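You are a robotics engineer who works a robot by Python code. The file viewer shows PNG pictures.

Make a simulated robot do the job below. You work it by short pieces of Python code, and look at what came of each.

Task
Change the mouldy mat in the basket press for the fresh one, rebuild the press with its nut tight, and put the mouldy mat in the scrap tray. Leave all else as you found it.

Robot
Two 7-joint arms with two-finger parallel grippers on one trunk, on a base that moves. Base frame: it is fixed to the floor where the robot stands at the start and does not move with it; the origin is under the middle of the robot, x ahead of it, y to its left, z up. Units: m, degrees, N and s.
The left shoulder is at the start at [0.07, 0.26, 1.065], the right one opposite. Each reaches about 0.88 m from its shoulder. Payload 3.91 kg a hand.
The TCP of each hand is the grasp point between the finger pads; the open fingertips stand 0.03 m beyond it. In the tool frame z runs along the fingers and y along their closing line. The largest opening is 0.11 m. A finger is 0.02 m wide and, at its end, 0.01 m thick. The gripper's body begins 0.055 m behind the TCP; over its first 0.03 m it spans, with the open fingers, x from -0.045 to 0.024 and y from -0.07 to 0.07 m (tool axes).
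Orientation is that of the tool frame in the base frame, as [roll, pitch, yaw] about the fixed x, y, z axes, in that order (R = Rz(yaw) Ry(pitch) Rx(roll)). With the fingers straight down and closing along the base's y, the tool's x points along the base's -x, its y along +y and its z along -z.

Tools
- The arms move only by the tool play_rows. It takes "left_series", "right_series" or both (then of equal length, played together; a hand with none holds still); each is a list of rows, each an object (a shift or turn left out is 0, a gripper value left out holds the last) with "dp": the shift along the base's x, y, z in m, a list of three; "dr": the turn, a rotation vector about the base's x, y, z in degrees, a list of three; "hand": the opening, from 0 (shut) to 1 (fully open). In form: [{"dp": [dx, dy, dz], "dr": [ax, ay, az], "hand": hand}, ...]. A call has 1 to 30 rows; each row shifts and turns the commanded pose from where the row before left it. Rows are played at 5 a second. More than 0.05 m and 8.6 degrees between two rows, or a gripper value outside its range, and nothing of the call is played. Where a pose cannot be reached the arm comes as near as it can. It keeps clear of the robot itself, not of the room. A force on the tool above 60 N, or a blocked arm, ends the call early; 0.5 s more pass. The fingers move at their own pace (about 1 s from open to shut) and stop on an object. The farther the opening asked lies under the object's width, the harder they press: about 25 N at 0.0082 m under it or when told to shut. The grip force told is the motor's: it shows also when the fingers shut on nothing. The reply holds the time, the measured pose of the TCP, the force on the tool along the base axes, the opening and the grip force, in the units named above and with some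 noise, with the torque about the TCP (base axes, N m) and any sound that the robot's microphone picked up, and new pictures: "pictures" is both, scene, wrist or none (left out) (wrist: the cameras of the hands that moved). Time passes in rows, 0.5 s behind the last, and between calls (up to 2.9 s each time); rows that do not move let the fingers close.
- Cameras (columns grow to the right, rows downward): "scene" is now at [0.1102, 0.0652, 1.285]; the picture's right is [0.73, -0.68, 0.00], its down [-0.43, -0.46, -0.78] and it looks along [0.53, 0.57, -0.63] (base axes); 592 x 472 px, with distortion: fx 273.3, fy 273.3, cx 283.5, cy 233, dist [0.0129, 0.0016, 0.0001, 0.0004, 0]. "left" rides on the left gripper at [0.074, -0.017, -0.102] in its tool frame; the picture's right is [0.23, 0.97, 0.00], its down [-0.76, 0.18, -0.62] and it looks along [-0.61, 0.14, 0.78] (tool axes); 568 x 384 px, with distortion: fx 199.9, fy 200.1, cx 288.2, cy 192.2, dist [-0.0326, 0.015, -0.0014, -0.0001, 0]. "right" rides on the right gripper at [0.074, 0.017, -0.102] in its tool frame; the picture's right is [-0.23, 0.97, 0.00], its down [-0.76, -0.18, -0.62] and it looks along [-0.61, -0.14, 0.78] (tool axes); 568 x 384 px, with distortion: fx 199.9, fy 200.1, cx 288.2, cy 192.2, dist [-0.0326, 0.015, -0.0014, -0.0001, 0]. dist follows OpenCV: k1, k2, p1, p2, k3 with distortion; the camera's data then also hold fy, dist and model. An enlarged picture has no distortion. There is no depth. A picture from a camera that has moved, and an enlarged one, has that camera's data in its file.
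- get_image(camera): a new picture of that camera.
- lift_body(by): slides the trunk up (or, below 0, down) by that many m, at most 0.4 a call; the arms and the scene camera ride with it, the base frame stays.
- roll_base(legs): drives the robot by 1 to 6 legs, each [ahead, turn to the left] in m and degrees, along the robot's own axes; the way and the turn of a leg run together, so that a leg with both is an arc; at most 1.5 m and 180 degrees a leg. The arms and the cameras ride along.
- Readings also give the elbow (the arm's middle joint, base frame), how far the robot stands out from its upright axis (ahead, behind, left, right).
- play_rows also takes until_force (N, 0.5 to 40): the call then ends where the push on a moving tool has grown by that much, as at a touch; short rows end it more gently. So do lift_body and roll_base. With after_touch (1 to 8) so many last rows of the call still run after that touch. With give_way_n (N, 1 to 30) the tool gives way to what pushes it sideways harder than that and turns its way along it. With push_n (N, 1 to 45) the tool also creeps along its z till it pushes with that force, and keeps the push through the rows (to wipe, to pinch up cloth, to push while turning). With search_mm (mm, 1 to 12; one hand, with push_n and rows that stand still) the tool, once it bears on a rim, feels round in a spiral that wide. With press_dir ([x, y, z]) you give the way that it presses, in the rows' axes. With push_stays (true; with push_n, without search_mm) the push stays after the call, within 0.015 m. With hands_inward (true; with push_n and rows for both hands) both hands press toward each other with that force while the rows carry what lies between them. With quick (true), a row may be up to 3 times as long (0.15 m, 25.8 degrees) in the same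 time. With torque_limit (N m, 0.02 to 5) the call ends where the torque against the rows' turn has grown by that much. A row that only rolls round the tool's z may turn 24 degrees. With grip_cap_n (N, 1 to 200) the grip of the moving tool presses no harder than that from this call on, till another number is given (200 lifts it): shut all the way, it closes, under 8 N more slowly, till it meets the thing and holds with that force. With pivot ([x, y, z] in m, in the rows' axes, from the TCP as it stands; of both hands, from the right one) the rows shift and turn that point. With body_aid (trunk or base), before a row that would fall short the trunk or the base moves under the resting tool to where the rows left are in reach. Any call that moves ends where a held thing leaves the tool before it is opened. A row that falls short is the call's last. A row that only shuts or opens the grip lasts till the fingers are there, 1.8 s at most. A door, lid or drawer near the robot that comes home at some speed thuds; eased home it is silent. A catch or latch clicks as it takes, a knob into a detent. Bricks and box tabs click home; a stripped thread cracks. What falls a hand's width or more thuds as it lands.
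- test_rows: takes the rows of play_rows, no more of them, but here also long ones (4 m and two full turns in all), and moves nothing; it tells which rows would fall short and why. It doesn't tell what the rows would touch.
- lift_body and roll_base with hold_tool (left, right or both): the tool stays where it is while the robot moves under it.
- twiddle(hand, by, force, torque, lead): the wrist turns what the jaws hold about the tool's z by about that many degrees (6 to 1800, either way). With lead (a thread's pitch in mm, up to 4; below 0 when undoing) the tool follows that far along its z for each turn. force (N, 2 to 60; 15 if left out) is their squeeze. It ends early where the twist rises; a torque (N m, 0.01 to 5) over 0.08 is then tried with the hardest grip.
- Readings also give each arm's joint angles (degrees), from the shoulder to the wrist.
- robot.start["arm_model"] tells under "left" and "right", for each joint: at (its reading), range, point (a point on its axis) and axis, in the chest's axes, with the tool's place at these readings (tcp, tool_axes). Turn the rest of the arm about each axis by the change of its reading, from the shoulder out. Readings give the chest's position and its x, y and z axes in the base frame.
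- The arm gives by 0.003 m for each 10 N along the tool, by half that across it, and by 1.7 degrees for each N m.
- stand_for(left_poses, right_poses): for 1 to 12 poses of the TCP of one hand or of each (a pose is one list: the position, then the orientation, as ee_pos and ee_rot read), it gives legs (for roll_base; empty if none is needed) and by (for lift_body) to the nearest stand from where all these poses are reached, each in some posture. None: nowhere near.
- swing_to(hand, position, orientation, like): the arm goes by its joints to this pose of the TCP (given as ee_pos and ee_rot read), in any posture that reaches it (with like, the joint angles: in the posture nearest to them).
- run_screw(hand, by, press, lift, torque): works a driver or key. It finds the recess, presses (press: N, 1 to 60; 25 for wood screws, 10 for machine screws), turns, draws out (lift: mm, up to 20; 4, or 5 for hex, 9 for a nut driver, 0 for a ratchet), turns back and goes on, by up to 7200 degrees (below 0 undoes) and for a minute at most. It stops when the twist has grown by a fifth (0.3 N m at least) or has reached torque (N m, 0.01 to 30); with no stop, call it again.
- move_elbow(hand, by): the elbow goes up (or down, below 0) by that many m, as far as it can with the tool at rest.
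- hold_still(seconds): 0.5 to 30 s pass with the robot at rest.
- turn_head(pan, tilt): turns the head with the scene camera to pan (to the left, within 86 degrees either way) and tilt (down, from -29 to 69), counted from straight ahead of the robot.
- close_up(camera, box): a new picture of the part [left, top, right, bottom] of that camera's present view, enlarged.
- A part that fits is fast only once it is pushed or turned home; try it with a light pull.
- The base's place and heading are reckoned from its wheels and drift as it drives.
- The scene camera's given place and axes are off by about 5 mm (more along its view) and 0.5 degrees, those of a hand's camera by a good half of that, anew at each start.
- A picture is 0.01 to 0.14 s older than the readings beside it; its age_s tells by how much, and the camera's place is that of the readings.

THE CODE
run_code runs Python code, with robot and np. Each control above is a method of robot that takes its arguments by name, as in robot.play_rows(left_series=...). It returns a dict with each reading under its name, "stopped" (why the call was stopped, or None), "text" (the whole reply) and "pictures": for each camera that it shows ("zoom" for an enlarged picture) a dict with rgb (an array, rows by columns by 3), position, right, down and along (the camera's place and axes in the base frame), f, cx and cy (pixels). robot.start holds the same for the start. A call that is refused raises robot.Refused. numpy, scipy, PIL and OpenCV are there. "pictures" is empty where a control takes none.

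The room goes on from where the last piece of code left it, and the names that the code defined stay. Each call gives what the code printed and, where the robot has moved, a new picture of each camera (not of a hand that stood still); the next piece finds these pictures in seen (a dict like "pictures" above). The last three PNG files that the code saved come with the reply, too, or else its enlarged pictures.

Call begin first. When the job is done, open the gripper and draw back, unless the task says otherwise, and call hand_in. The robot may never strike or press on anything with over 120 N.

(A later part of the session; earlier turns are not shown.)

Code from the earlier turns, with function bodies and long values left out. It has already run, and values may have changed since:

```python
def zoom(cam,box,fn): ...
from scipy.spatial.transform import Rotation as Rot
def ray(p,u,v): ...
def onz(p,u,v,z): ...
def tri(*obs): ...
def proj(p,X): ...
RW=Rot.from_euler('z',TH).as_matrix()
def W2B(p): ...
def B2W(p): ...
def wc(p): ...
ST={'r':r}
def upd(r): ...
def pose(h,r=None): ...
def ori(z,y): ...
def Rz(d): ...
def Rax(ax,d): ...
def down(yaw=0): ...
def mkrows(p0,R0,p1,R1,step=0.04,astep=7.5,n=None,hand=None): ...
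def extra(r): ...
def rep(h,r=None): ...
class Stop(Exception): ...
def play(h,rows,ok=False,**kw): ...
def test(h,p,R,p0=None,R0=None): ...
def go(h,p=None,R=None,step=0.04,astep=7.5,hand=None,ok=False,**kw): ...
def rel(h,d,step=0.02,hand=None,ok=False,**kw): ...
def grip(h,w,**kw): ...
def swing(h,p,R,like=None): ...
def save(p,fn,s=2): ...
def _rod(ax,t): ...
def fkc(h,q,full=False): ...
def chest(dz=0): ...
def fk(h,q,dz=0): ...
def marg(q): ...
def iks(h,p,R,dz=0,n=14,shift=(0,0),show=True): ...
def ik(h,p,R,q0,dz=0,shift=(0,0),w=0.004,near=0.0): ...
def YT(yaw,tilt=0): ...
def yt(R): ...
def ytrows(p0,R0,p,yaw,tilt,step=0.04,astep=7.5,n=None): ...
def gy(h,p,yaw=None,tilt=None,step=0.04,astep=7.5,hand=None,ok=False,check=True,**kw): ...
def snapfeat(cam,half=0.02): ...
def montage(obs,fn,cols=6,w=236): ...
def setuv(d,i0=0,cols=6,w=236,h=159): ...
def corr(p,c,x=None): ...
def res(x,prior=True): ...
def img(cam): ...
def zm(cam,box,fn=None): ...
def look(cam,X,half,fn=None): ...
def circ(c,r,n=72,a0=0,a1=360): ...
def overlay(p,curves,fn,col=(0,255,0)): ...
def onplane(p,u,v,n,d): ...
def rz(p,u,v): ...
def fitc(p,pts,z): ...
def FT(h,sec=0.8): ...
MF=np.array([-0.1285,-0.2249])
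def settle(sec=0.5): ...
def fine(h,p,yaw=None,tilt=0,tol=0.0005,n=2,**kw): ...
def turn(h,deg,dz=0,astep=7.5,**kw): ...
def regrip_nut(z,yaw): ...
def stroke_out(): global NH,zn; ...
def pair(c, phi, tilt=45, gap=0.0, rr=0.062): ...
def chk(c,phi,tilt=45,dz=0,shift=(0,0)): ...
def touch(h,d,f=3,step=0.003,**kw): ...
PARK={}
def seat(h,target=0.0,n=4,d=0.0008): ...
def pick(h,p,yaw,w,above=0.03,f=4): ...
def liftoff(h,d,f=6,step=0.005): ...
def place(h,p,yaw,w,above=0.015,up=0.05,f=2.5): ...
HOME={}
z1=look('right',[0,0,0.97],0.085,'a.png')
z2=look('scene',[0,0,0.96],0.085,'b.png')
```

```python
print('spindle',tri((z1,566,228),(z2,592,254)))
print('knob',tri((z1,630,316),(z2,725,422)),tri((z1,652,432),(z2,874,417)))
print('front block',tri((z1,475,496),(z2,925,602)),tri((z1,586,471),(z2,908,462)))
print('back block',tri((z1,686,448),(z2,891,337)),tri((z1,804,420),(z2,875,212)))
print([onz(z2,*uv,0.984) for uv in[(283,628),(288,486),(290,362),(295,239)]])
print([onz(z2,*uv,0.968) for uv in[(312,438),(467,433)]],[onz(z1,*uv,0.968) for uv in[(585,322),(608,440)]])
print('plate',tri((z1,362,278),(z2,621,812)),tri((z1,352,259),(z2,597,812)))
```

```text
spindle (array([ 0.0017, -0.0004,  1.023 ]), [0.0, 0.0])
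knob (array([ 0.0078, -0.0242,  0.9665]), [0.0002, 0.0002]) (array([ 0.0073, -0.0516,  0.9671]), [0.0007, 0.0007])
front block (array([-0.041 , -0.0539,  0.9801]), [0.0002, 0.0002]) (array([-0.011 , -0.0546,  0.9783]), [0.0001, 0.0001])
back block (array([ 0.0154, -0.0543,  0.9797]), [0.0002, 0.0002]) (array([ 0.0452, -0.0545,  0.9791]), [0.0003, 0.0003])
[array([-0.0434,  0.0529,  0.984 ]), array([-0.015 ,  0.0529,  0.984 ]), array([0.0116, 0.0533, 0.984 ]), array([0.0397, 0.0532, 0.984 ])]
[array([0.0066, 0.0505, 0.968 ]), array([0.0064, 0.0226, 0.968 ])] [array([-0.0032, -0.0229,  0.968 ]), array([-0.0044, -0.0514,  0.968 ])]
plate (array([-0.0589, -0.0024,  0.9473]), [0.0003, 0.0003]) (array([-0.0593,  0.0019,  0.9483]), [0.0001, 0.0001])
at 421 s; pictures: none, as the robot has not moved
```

```python
gy('right',[-0.028,-0.028,1.07],270,0,hand=0.043)
HOME['blockF']=pick('right',[-0.028,-0.028,1.0025],270,0.043,above=0.03)
z1=look('right',[-0.028,0,0.98],0.06,'a.png')
liftoff('right',0.075)
gy('right',[-0.1,-0.3,1.06],230,0)
gy('right',[-0.157,-0.511,0.92],180,0)
PARK['blockF']=place('right',[-0.157,-0.511,0.7775+0.05],180,0.05)
gy('right',[-0.12,-0.45,1.05],180,0)
```

```text
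picked [-0.0272 -0.0292  1.0038] open 0.0314 [ 0.4 -0.1  0.7] [-0.03 -0.01 -0.02]
lifted [ 0.5  0.6 -0.9] [-0.03  0.01 -0.02] 0.0314
set [-0.1567 -0.5115  0.8301] [ 0.6 -0.3  0.8]
at 448 s; pictures: scene, right, a.png
```

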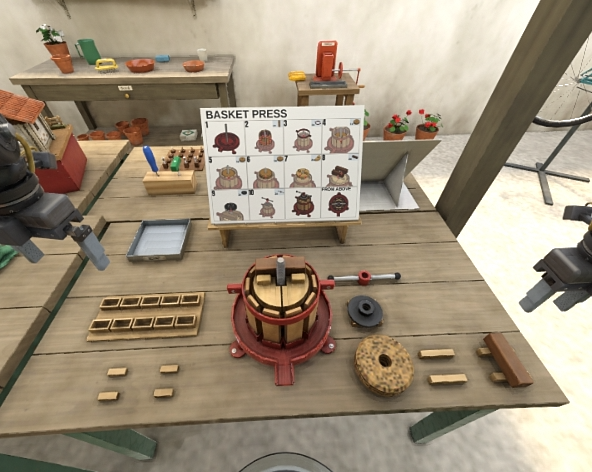

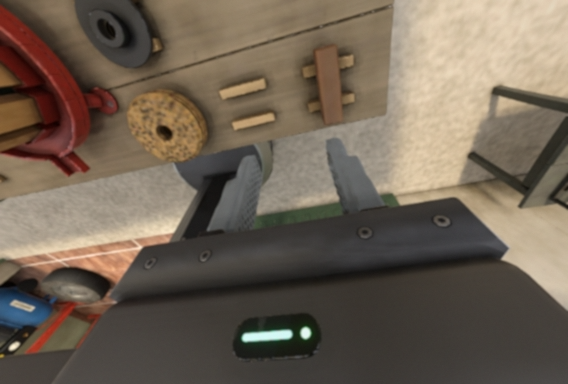

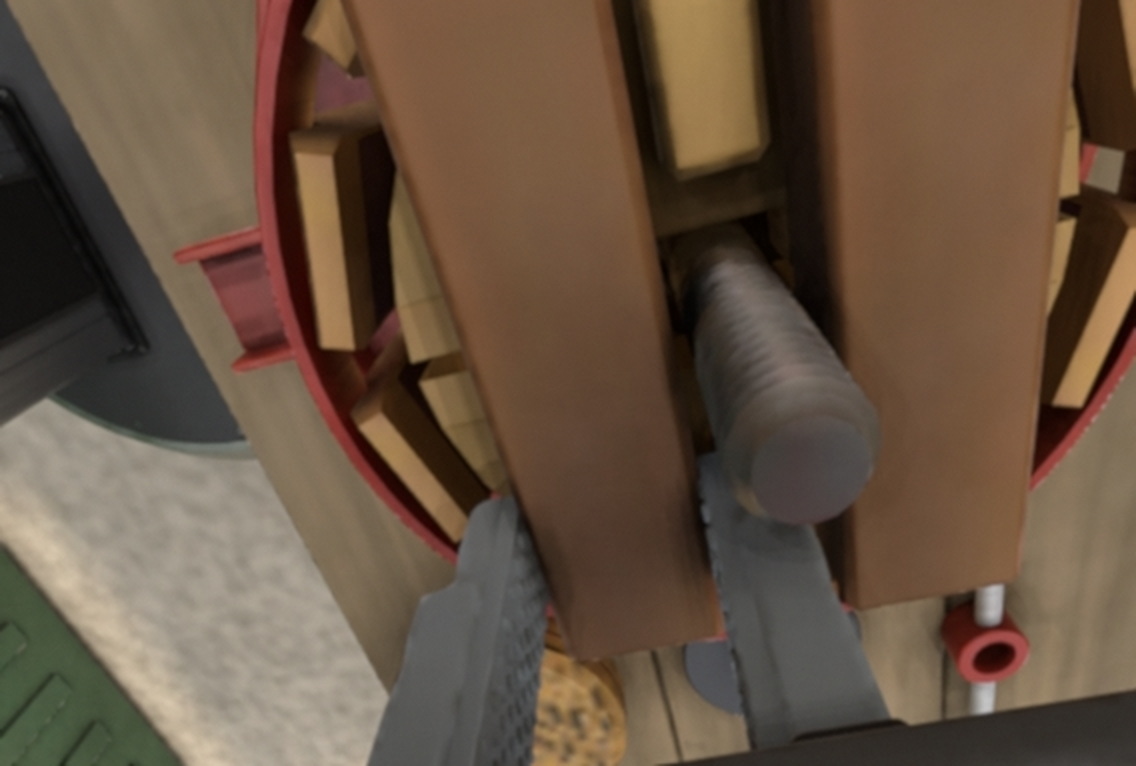

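```python
ZT=0.759
gy('left',[0.0,0.15,1.10],110,0,hand=0.043)
gy('left',[0.029,0.028,1.07],90,0)
HOME['blockB']=pick('left',[0.029,0.028,1.0025],90,0.043,above=0.03)
liftoff('left',0.075)
gy('left',[0.08,0.35,1.05],90,0)
gy('left',[0.14,0.47,0.9],90,0)
PARK['blockB']=place('left',[0.14,0.47,ZT+0.052],90,0.05)
gy('left',[0.08,0.35,1.07],90,0)
gy('left',[0.0,0.06,1.08],90,0)
z1=look('left',[0,0,0.96],0.085,'a.png')
z2=look('scene',[0,0,0.95],0.085,'b.png')
```

```text
picked [0.0287 0.0262 1.0023] open 0.0314 [-0.5  0.6  0.1] [-0.03  0.02  0.02]
lifted [-0.4  0.8 -0.7] [0.04 0.03 0.02] 0.0307
set [0.1403 0.4707 0.8107] [-0.3 -0.5  0.4]
at 478 s; pictures: scene, left, a.png, b.png
```

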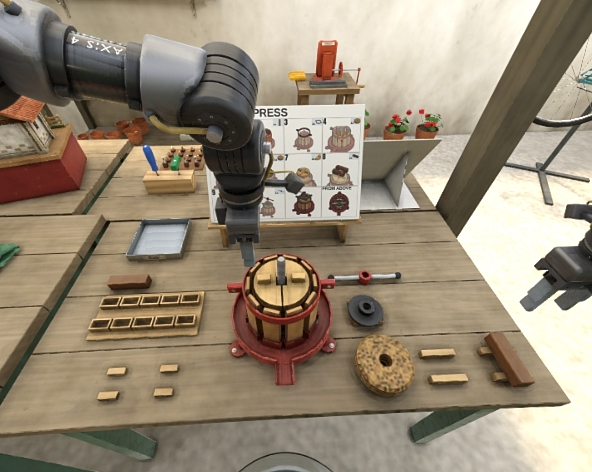

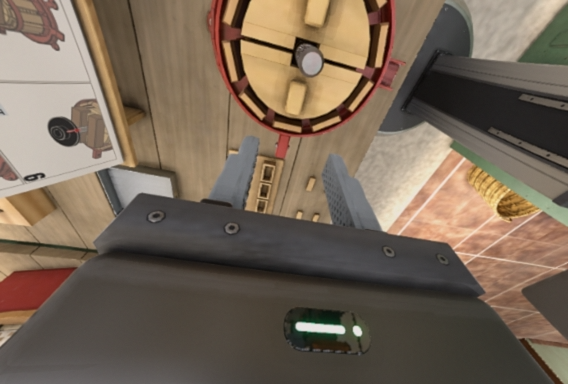

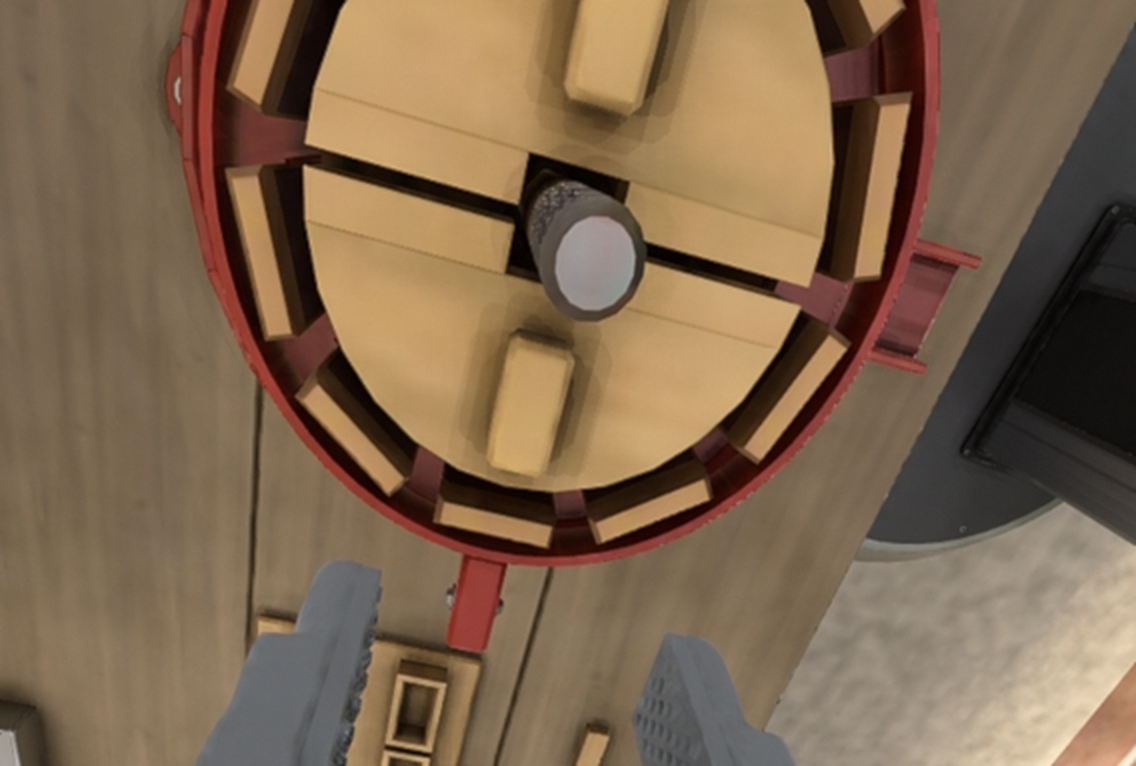

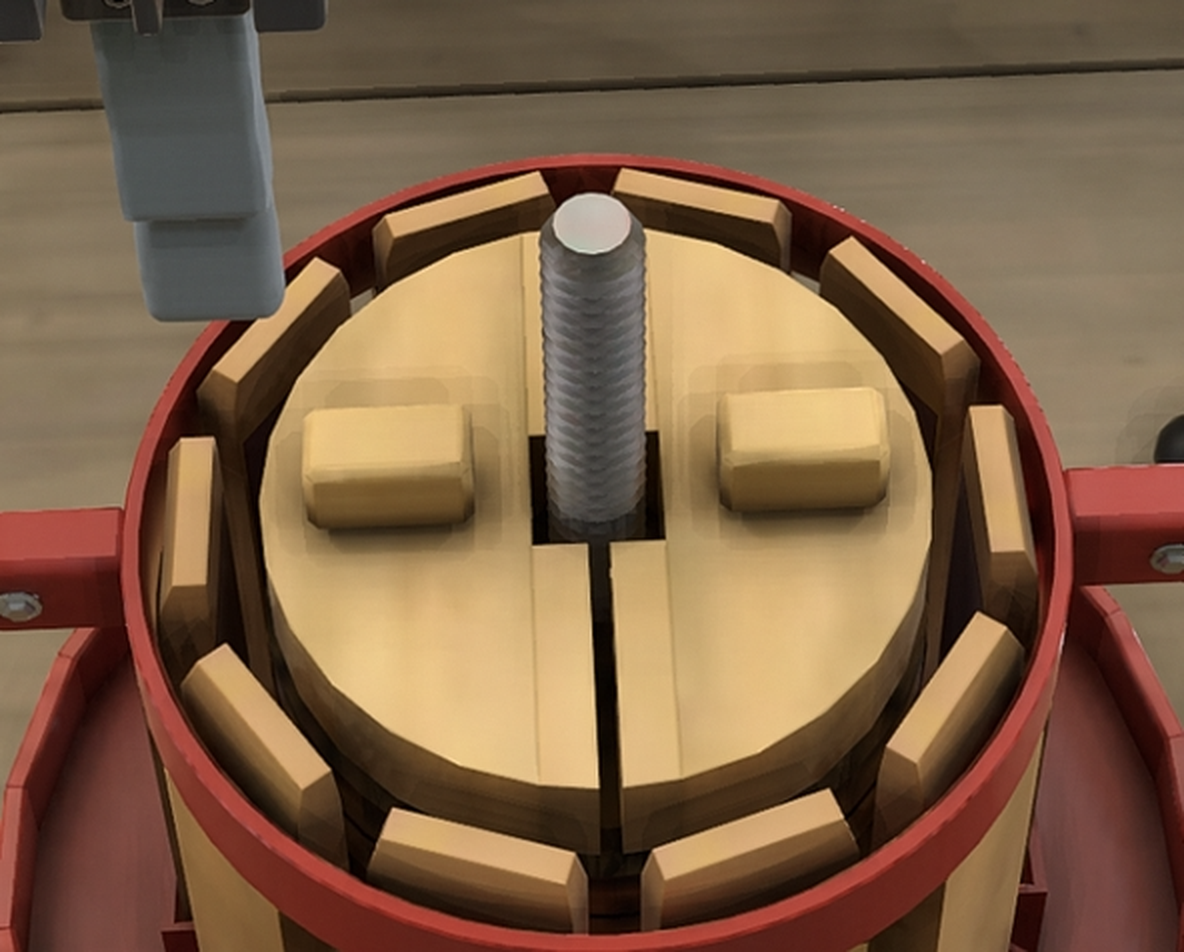

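```python
print(tri((z1,533,403),(z2,386,434)))
gy('left',[0.0005,0.036,1.07],90,0,hand=0.035)
HOME['plateL']=pick('left',[0.0005,0.036,0.9855],90,0.035,above=0.03)
liftoff('left',0.045)
rel('left',[0,0.02,0.01],step=0.008)
gy('left',[0.02,0.12,1.06],90,0)
gy('left',[0.14,0.29,1.0],170,0)
gy('left',[0.145,0.30,0.9],180,0)
PARK['plateL']=place('left',[0.145,0.30,ZT+0.054],180,0.035)
gy('left',[0.1,0.25,1.08],170,0)
```

```text
(array([0.0003, 0.0354, 0.9679]), [0.0017, 0.0017])
picked [-0.0008  0.0354  0.9888] open 0.0152 [-0.6 -0.9  0.4] [ 0.04 -0.01  0.  ]
lifted [ 0.   0.7 -1.7] [0.   0.03 0.01] 0.0152
set [0.1446 0.2985 0.8186] [-0.3 -0.2  0.9]
Traceback (most recent call last):
  File "code49", line 10, in <module>
    PARK['plateL']=place('left',[0.145,0.30,ZT+0.054],180,0.035)
                   ~~~~~^^^^^^^^^^^^^^^^^^^^^^^^^^^^^^^^^^^^^^^^
  File "code45", line 20, in place
    if abs(P[0][2]-p[2])>0.004: raise Stop('height unexpected')
                                ^^^^^^^^^^^^^^^^^^^^^^^^^^^^^^^
Stop: height unexpected
at 501 s; pictures: scene, left
```

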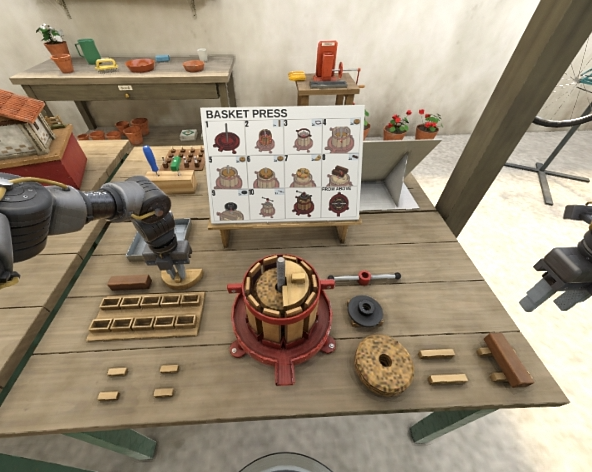

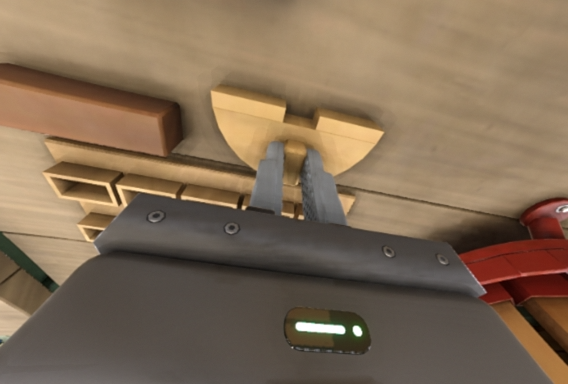

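```python
PARK['plateL']=pose('left')
CMD={'left':None,'right':None};NS={'left':0,'right':0}
def cpose(h):
    if CMD[h] is None: CMD[h]=pose(h);NS[h]=1
    return CMD[h][0].copy(),CMD[h][1].copy()
def advance(h,rows):
    if CMD[h] is None: return
    p,R=CMD[h]
    for x in rows:
        p=p+RW.T@np.array(x.get('dp',[0,0,0]),float);R=Rot.from_rotvec(RW.T@np.radians(x.get('dr',[0,0,0]))).as_matrix()@R
    CMD[h]=(p,R)
def play(h,rows,ok=False,**kw):
    for i in range(0,len(rows),30):
        r=upd(robot.play_rows(**{h+'_series':rows[i:i+30]},**kw))
        if r['stopped'] or 'out of reach' in r['text'] or any(k in kw for k in('push_n','give_way_n')): CMD[h]=None
        else: advance(h,rows[i:i+30])
        if r['stopped']:
            if ok: return r
            rep(h); raise Stop(r['stopped'])
    return r
def sync(h):
    p,R=cpose(h);pm,Rm=pose(h);NS[h]=min(NS[h]+1,5);k=1/NS[h]
    if np.linalg.norm(pm-p)>0.003:k=0.8;NS[h]=1
    CMD[h]=(p+k*(pm-p),Rot.from_rotvec(k*Rot.from_matrix(Rm@R.T).as_rotvec()).as_matrix()@R)
def gy(h,p,yaw=None,tilt=None,step=0.04,astep=7.5,hand=None,ok=False,check=True,**kw):
    p0,R0=cpose(h);y0,t0=yt(R0)
    yaw=y0 if yaw is None else yaw; tilt=t0 if tilt is None else tilt
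    p=p0 if p is None else np.array(p,float)
    rows=ytrows(p0,R0,p,yaw,tilt,step,astep)
    if check:
        t=robot.test_rows(**{h+'_series':ytrows(p0,R0,p,yaw,tilt,n=min(30,len(rows)))})
        if 'every row is in reach' not in t['text']: raise Stop(t['text'])
    if hand is not None:
        for x in rows:x['hand']=hand/0.11
    r=play(h,rows,ok=ok,**kw)
    p1,R1=pose(h); e=np.linalg.norm(p1-p); ea=np.degrees(Rot.from_matrix(R1@YT(yaw,tilt).T).magnitude())
    if (e>0.008 or ea>2.5) and not ok:
        rep(h); raise Stop('off by %.4f m %.1f deg'%(e,ea))
    return r
def fine(h,p,yaw,tilt=0,via=(0,0,0.008),**kw):
    p=np.array(p,float)
    gy(h,p+via,yaw,tilt,**kw);settle();sync(h)
    gy(h,p+np.array(via)/2,yaw,tilt,check=False);settle();sync(h)
    gy(h,p,yaw,tilt,check=False);settle();sync(h)
    return gy(h,p,yaw,tilt,check=False)
grip('left',0.035);rel('left',[0,0,0.05],step=0.012)
gy('left',[0.1,0.25,1.08],170,0)
gy('left',[0.0,0.05,1.08],90,0)
gy('left',[0.0005,-0.036,1.07],90,0,hand=0.035)
HOME['plateR']=pick('left',[0.0005,-0.036,0.9865],90,0.035,above=0.03)
liftoff('left',0.045)
rel('left',[0,-0.02,0.01],step=0.008)
gy('left',[0.0,-0.055,1.115],90,0)
gy('left',[0.03,0.165,1.115],90,0)
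PARK['plateR']=place('left',[0.035,0.165,ZT+HOME['plateR'][0][2]-0.929],90,0.035)
```

```text
picked [ 0.0033 -0.0362  0.9861] open 0.0153 [-0.4 -0.7 -0.1] [ 0.   -0.02  0.  ]
lifted [ 0.6  0.5 -0.8] [-0.02 -0.    0.  ] 0.0153
set [0.0352 0.1641 0.8263] [2.2 1.6 0.9]
Traceback (most recent call last):
  File "code50", line 56, in <module>
    PARK['plateR']=place('left',[0.035,0.165,ZT+HOME['plateR'][0][2]-0.929],90,0.035)
                   ~~~~~^^^^^^^^^^^^^^^^^^^^^^^^^^^^^^^^^^^^^^^^^^^^^^^^^^^^^^^^^^^^^
  File "code45", line 20, in place
    if abs(P[0][2]-p[2])>0.004: raise Stop('height unexpected')
                                ^^^^^^^^^^^^^^^^^^^^^^^^^^^^^^^
Stop: height unexpected
at 530 s; pictures: scene, left
```

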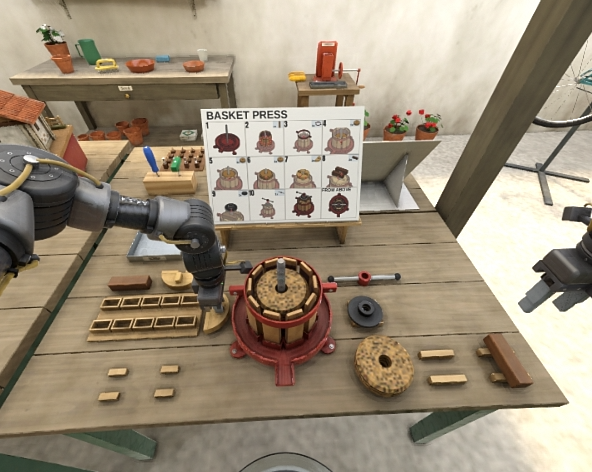

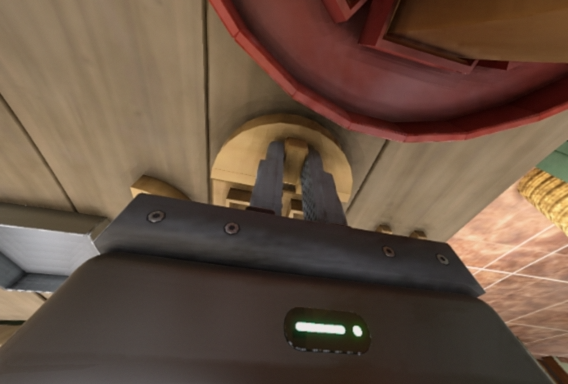

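```python
z3=look('scene',[0.02,0.1,0.92],0.08,'b.png')
rel('left',[0,0.008,0.01],step=0.003)
rel('left',[0,0.01,0.12],step=0.015);rep('left')
z2=look('scene',[0,0,0.94],0.11,'a.png')
```

```text
left p [0.0347 0.1816 0.9567] z [ 0.009  0.01  -1.   ] y [-1.     0.005 -0.009] F [-0.6  0.1 -0.6] T [-0.04 -0.03  0.01] open 0.0153 grip 25.3 q [105.3, 23.4, -119.8, 105.0, -64.3, 7.1, -98.2] left joints allow a turn about the tool's z of: [80.0, -270.0]
at 533 s; pictures: scene, left, b.png, a.png
```

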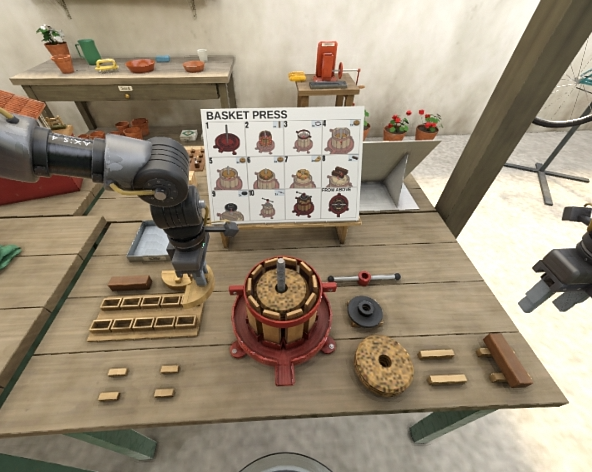

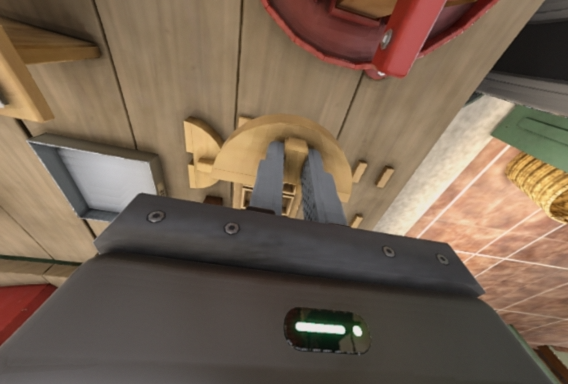

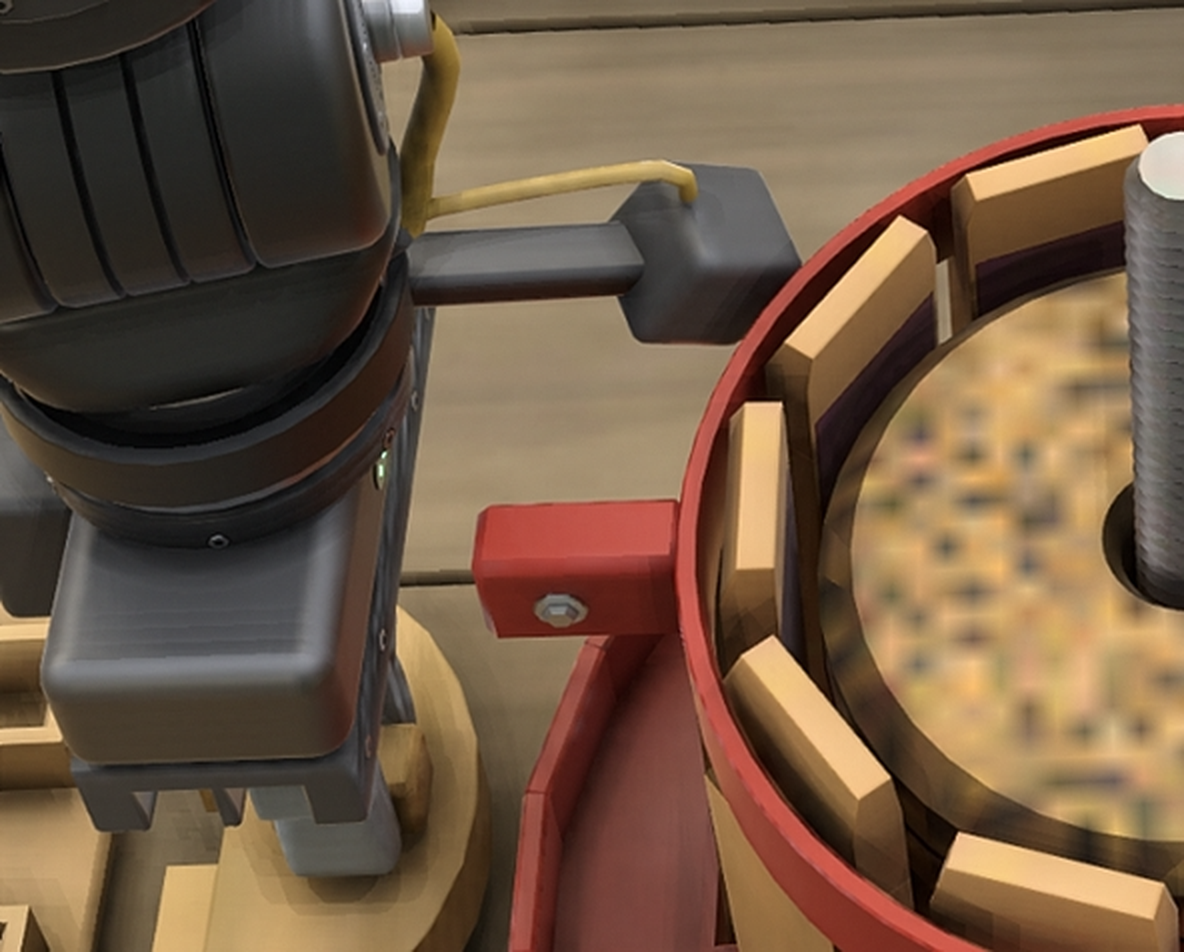

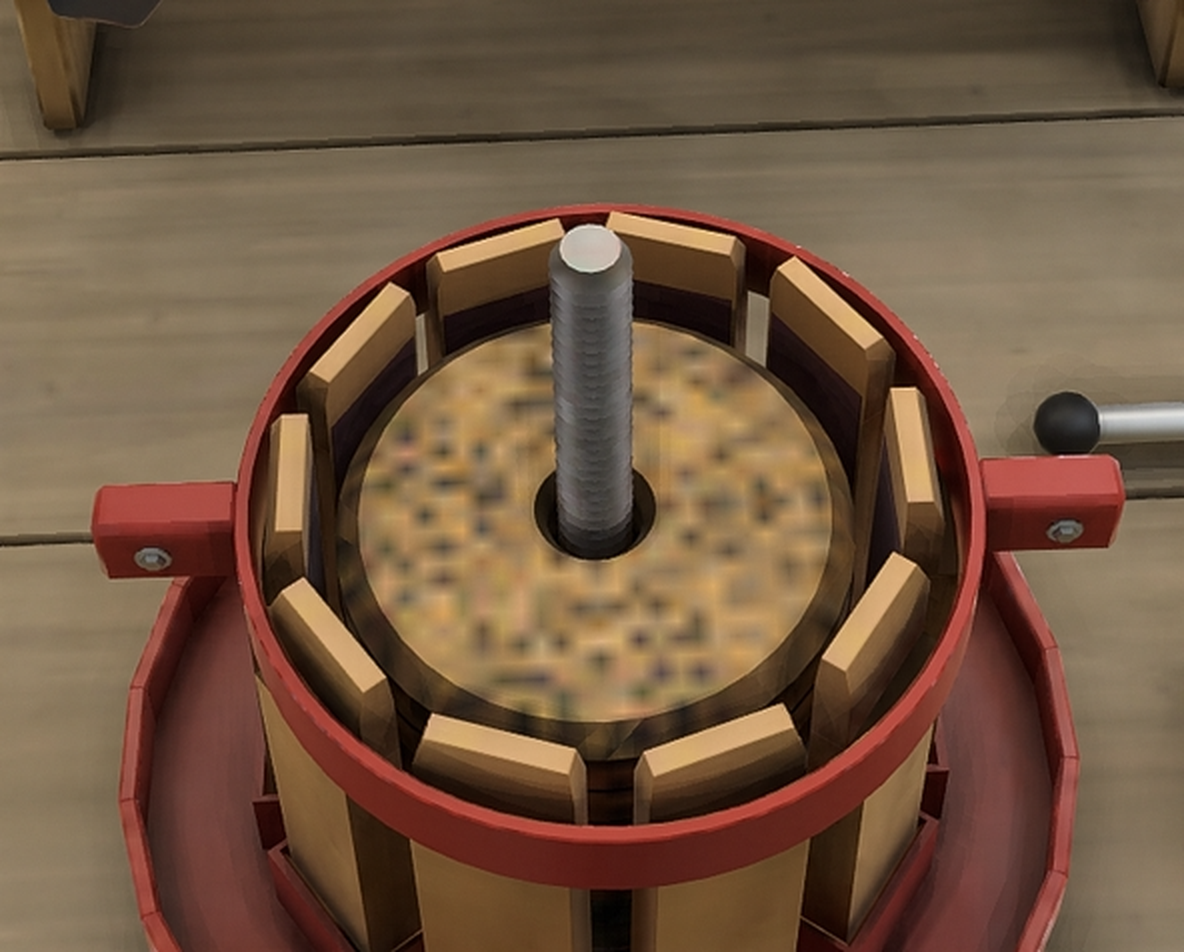

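```python
def boxpts(lo,hi,d=0.008):
    g=[np.linspace(a,b,max(2,int(np.ceil((b-a)/d))+1)) for a,b in zip(lo,hi)]
    P=np.stack(np.meshgrid(*g,indexing='ij'),-1).reshape(-1,3)
    return P[np.any((P==lo)|(P==hi),1)]
def handpts(h,w):
    s=1 if h=='right' else -1;parts={}
    f=[]
    for k in(1,-1):
        a=boxpts([-0.01,w/2,0.006],[0.01,w/2+0.01,0.03],0.004);b=boxpts([-0.011,w/2,-0.055],[0.011,w/2+0.019,0.006],0.005)
        f+=[a*[1,k,1],b*[1,k,1]]
    parts['fing']=np.vstack(f)
    parts['body']=np.vstack([boxpts([-0.027,-0.074,-0.125],[0.027,0.074,-0.055]),boxpts([-0.046,-0.028,-0.125],[-0.025,0.028,-0.06])])
    parts['cam']=boxpts([0.055,s*0.017-0.025,-0.135],[0.103,s*0.017+0.025,-0.085])
    parts['wrist']=np.vstack([circ([0,0,z],0.048,24) for z in np.arange(-0.125,-0.25,-0.015)])
    return parts
def d_cyl(P,c,r,z0,z1):
    dr=np.hypot(P[:,0]-c[0],P[:,1]-c[1])-r;dz=np.maximum(z0-P[:,2],P[:,2]-z1)
    return np.hypot(np.maximum(dr,0),np.maximum(dz,0))+np.minimum(np.maximum(dr,dz),0)
def d_box(P,c,hs,yaw=0):
    q=np.abs((P-c)@Rz(yaw))-hs
    return np.linalg.norm(np.maximum(q,0),axis=1)+np.minimum(q.max(1),0)
OB={'table':lambda P:d_box(P,[0.12,0,0.73],[0.33,0.61,0.03]),
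 'pan':lambda P:np.minimum(d_cyl(P,[0,0],0.126,0.76,0.825),d_box(P,[-0.14,0,0.81],[0.028,0.02,0.015])),
 'spindle':lambda P:d_cyl(P,[0,0],0.009,0.8,1.028),
 'hoop':lambda P:np.minimum(d_cyl(P,[0,0],0.087,0.92,0.945),d_box(P,[0,0,0.933],[0.008,0.12,0.012])),
 'sheet':lambda P:d_box(P,[0.40,-0.015,1.0],[0.16,0.24,0.25]),
 'fresh':lambda P:d_cyl(P,MF,0.062,0.777,0.818),
 'rack':lambda P:d_box(P,[0.04,0.36,0.77],[0.07,0.14,0.013]),
 'washer':lambda P:d_cyl(P,[0.014,-0.224],0.045,0.777,0.803),
 'nut':lambda P:d_box(P,[0.124,-0.249,0.775],[0.017,0.11,0.016]),
 'blockF':lambda P:d_box(P,[-0.128,-0.511,0.793],[0.055,0.016,0.016]),
 'blockB':lambda P:d_box(P,[0.14,0.444,0.775],[0.016,0.055,0.016]),
 'plateL':lambda P:d_box(P,[0.15,0.30,0.78],[0.032,0.06,0.02]),
 'tray':lambda P:d_box(P,[0.325,0.40,0.775],[0.09,0.09,0.016])}
for i in range(10):
    ang=90+36*i
    OB['st%d'%i]=(lambda ang:lambda P:d_box(P,[0.0755*np.cos(np.radians(ang)),0.0755*np.sin(np.radians(ang)),0.88],[0.0075,0.0185,0.072],ang))(ang)
def clear(h,p,R,w,skip=(),lim=0.02):
    out=[]
    for n,P in handpts(h,w).items():
        P=P@R.T+p
        for k,f in OB.items():
            if k in skip: continue
            d=f(P).min()
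            if d<lim: out.append((round(float(d),3),n,k))
    return sorted(out)
print('old',clear('left',np.array([0.035,0.165,0.826]),YT(90),0.015))
print('new',clear('left',np.array([0.041,0.45,0.84]),YT(90),0.035))
gy('left',[0.041,0.45,0.95],90,0)
PARK['plateR']=place('left',[0.041,0.45,0.782+0.057],90,0.035)
OB['plateR']=lambda P:d_box(P,[0.04,0.456,0.803],[0.06,0.032,0.021])
gy('left',[0.0,0.3,1.05],90,0)
```

```text
old [(-0.012, 'cam', 'hoop'), (-0.006, 'cam', 'st9'), (0.007, 'wrist', 'hoop'), (0.008, 'cam', 'st0'), (0.018, 'body', 'hoop'), (0.019, 'cam', 'st8')]
new []
set [0.0414 0.4509 0.8436] [-0.2  0.1  1.6]
Traceback (most recent call last):
  File "code52", line 51, in <module>
    PARK['plateR']=place('left',[0.041,0.45,0.782+0.057],90,0.035)
                   ~~~~~^^^^^^^^^^^^^^^^^^^^^^^^^^^^^^^^^^^^^^^^^^
  File "code45", line 20, in place
    if abs(P[0][2]-p[2])>0.004: raise Stop('height unexpected')
                                ^^^^^^^^^^^^^^^^^^^^^^^^^^^^^^^
Stop: height unexpected
at 543 s; pictures: scene, left
```

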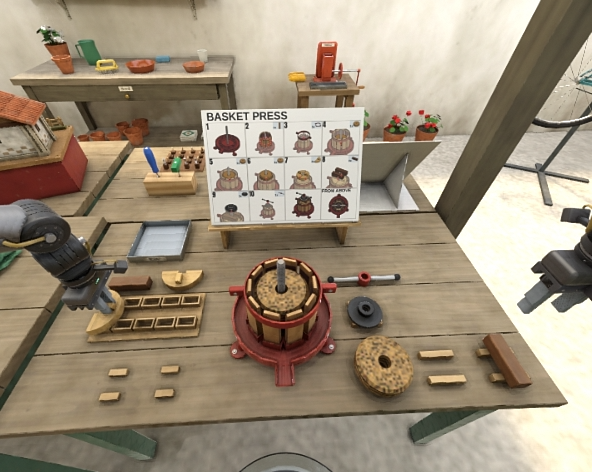

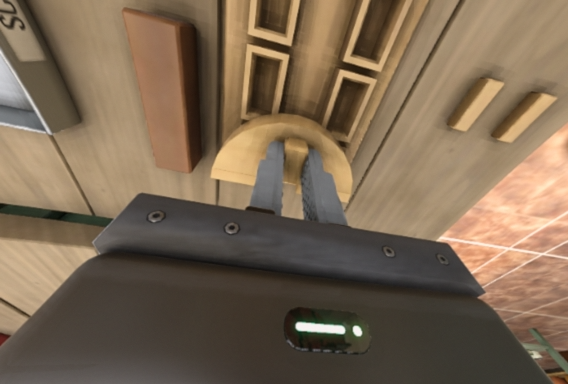

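```python
PARK['plateR']=pose('left')
grip('left',0.035);rel('left',[0,0,0.05],step=0.012)
OB['plateR']=lambda P:d_box(P,[0.04,0.456,0.806],[0.06,0.032,0.021])
gy('left',[0.0,0.43,0.93],90,0,hand=0.09);settle()
z1=look('left',[0.04,0.34,0.786],0.07,'a.png')
z2=look('scene',[0.04,0.35,0.786],0.10,'b.png')
```

```text
at 547 s; pictures: scene, left, a.png, b.png
```

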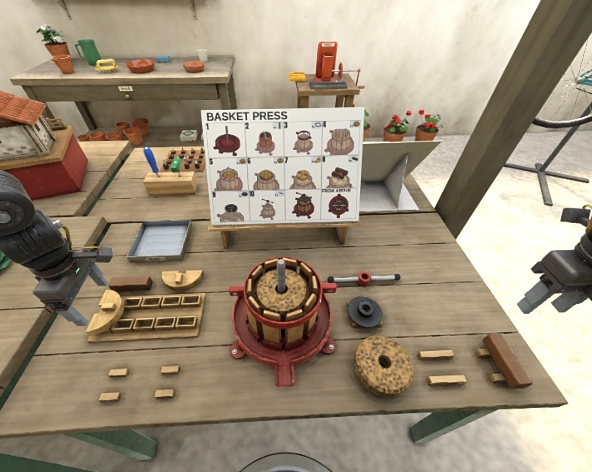

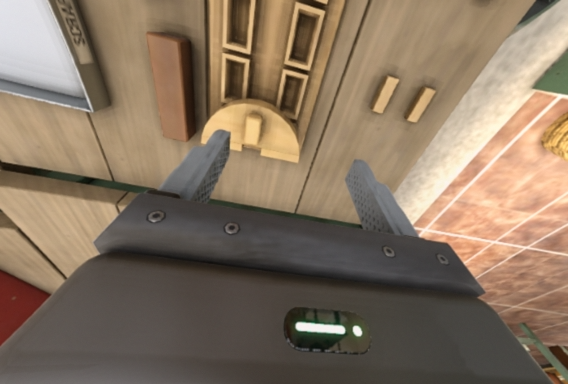

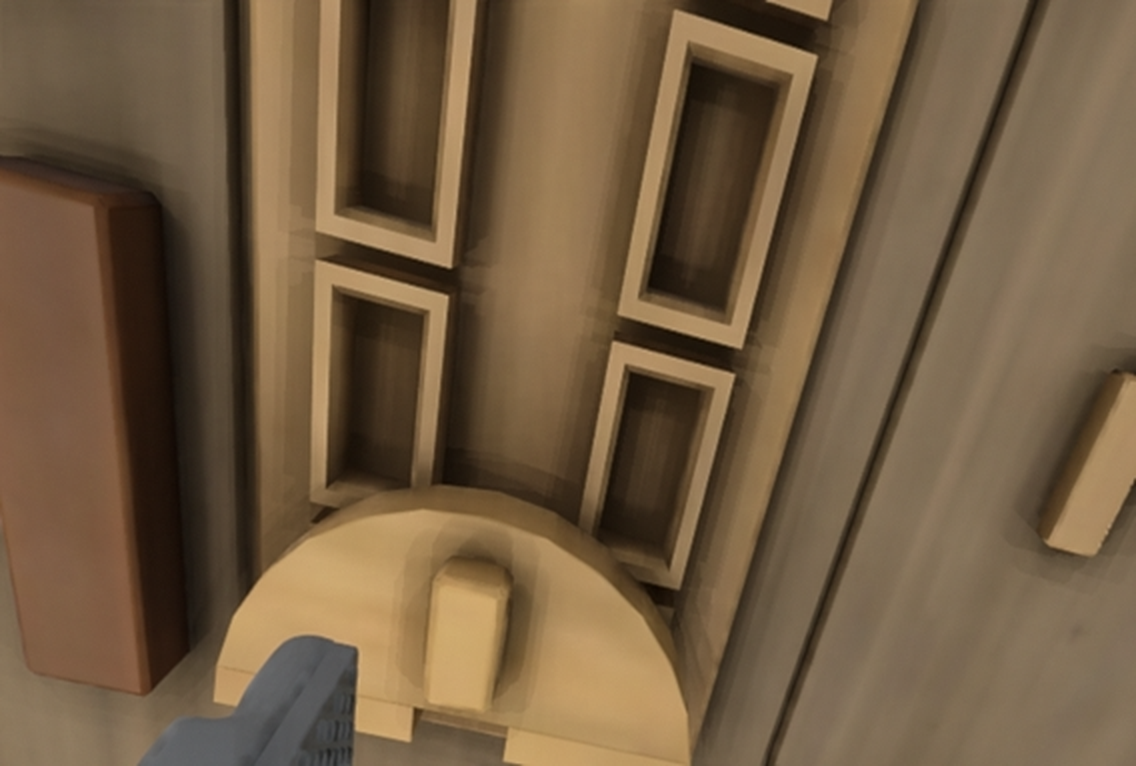

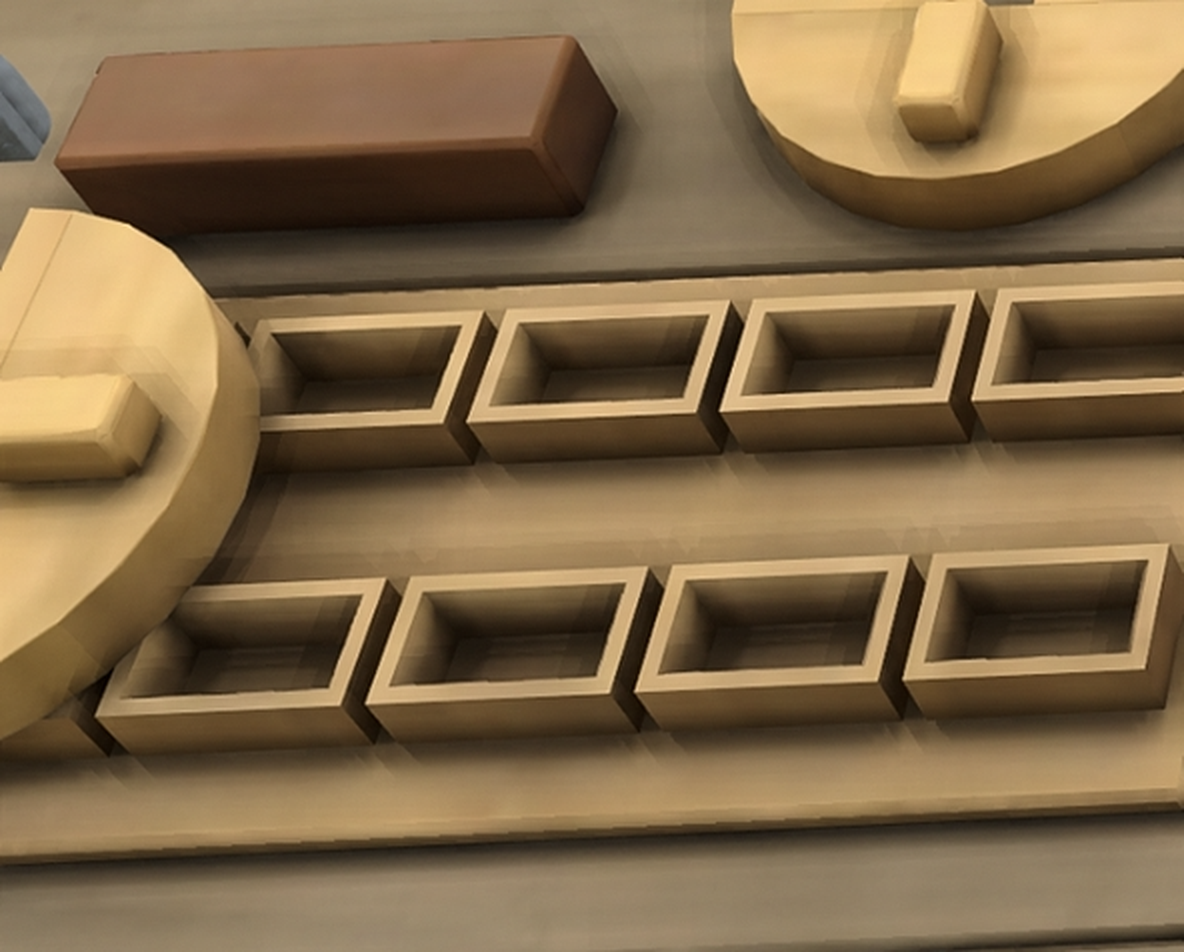

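```python
for a,b in [((674,11),(647,567)),((817,56),(612,693)),((742,347),(367,703)),((619,314),(409,577)),((316,231),(506,308)),((452,268),(468,421)),((315,260),(484,310))]:
    print(tri((z1,*a),(z2,*b)))
print([onz(z1,*uv,0.786) for uv in[(690,44),(793,75),(727,319),(639,295)]])
gy('left',[0.0,0.35,1.06],90,0,hand=0.04)
gy('left',[0.0,0.15,1.06],90,0)
gy('right',[-0.03,-0.3,1.06],270,0,hand=0.04)
gy('right',[0.0,-0.15,1.06],270,0);settle()
zl=look('left',[0,0.09,0.94],0.05,'a.png');zr=look('right',[0,-0.09,0.94],0.05,'b.png')
zs=look('scene',[0,0,0.94],0.11,'c.png')
```

```text
(array([0.0215, 0.3352, 0.7833]), [0.0, 0.0])
(array([-0.0064,  0.3347,  0.7832]), [0.0003, 0.0003])
(array([-0.0065,  0.3835,  0.7838]), [0.0003, 0.0003])
(array([0.0212, 0.3839, 0.7839]), [0.0, 0.0])
(array([0.0858, 0.3843, 0.783 ]), [0.0, 0.0])
(array([0.0577, 0.384 , 0.783 ]), [0.0003, 0.0003])
(array([0.0861, 0.3896, 0.7821]), [0.0, 0.0])
[array([0.0175, 0.339 , 0.786 ]), array([-0.0027,  0.3387,  0.786 ]), array([-0.0017,  0.3793,  0.786 ]), array([0.0177, 0.3794, 0.786 ])]
at 555 s; pictures: scene, right, left, a.png, b.png, c.png
```

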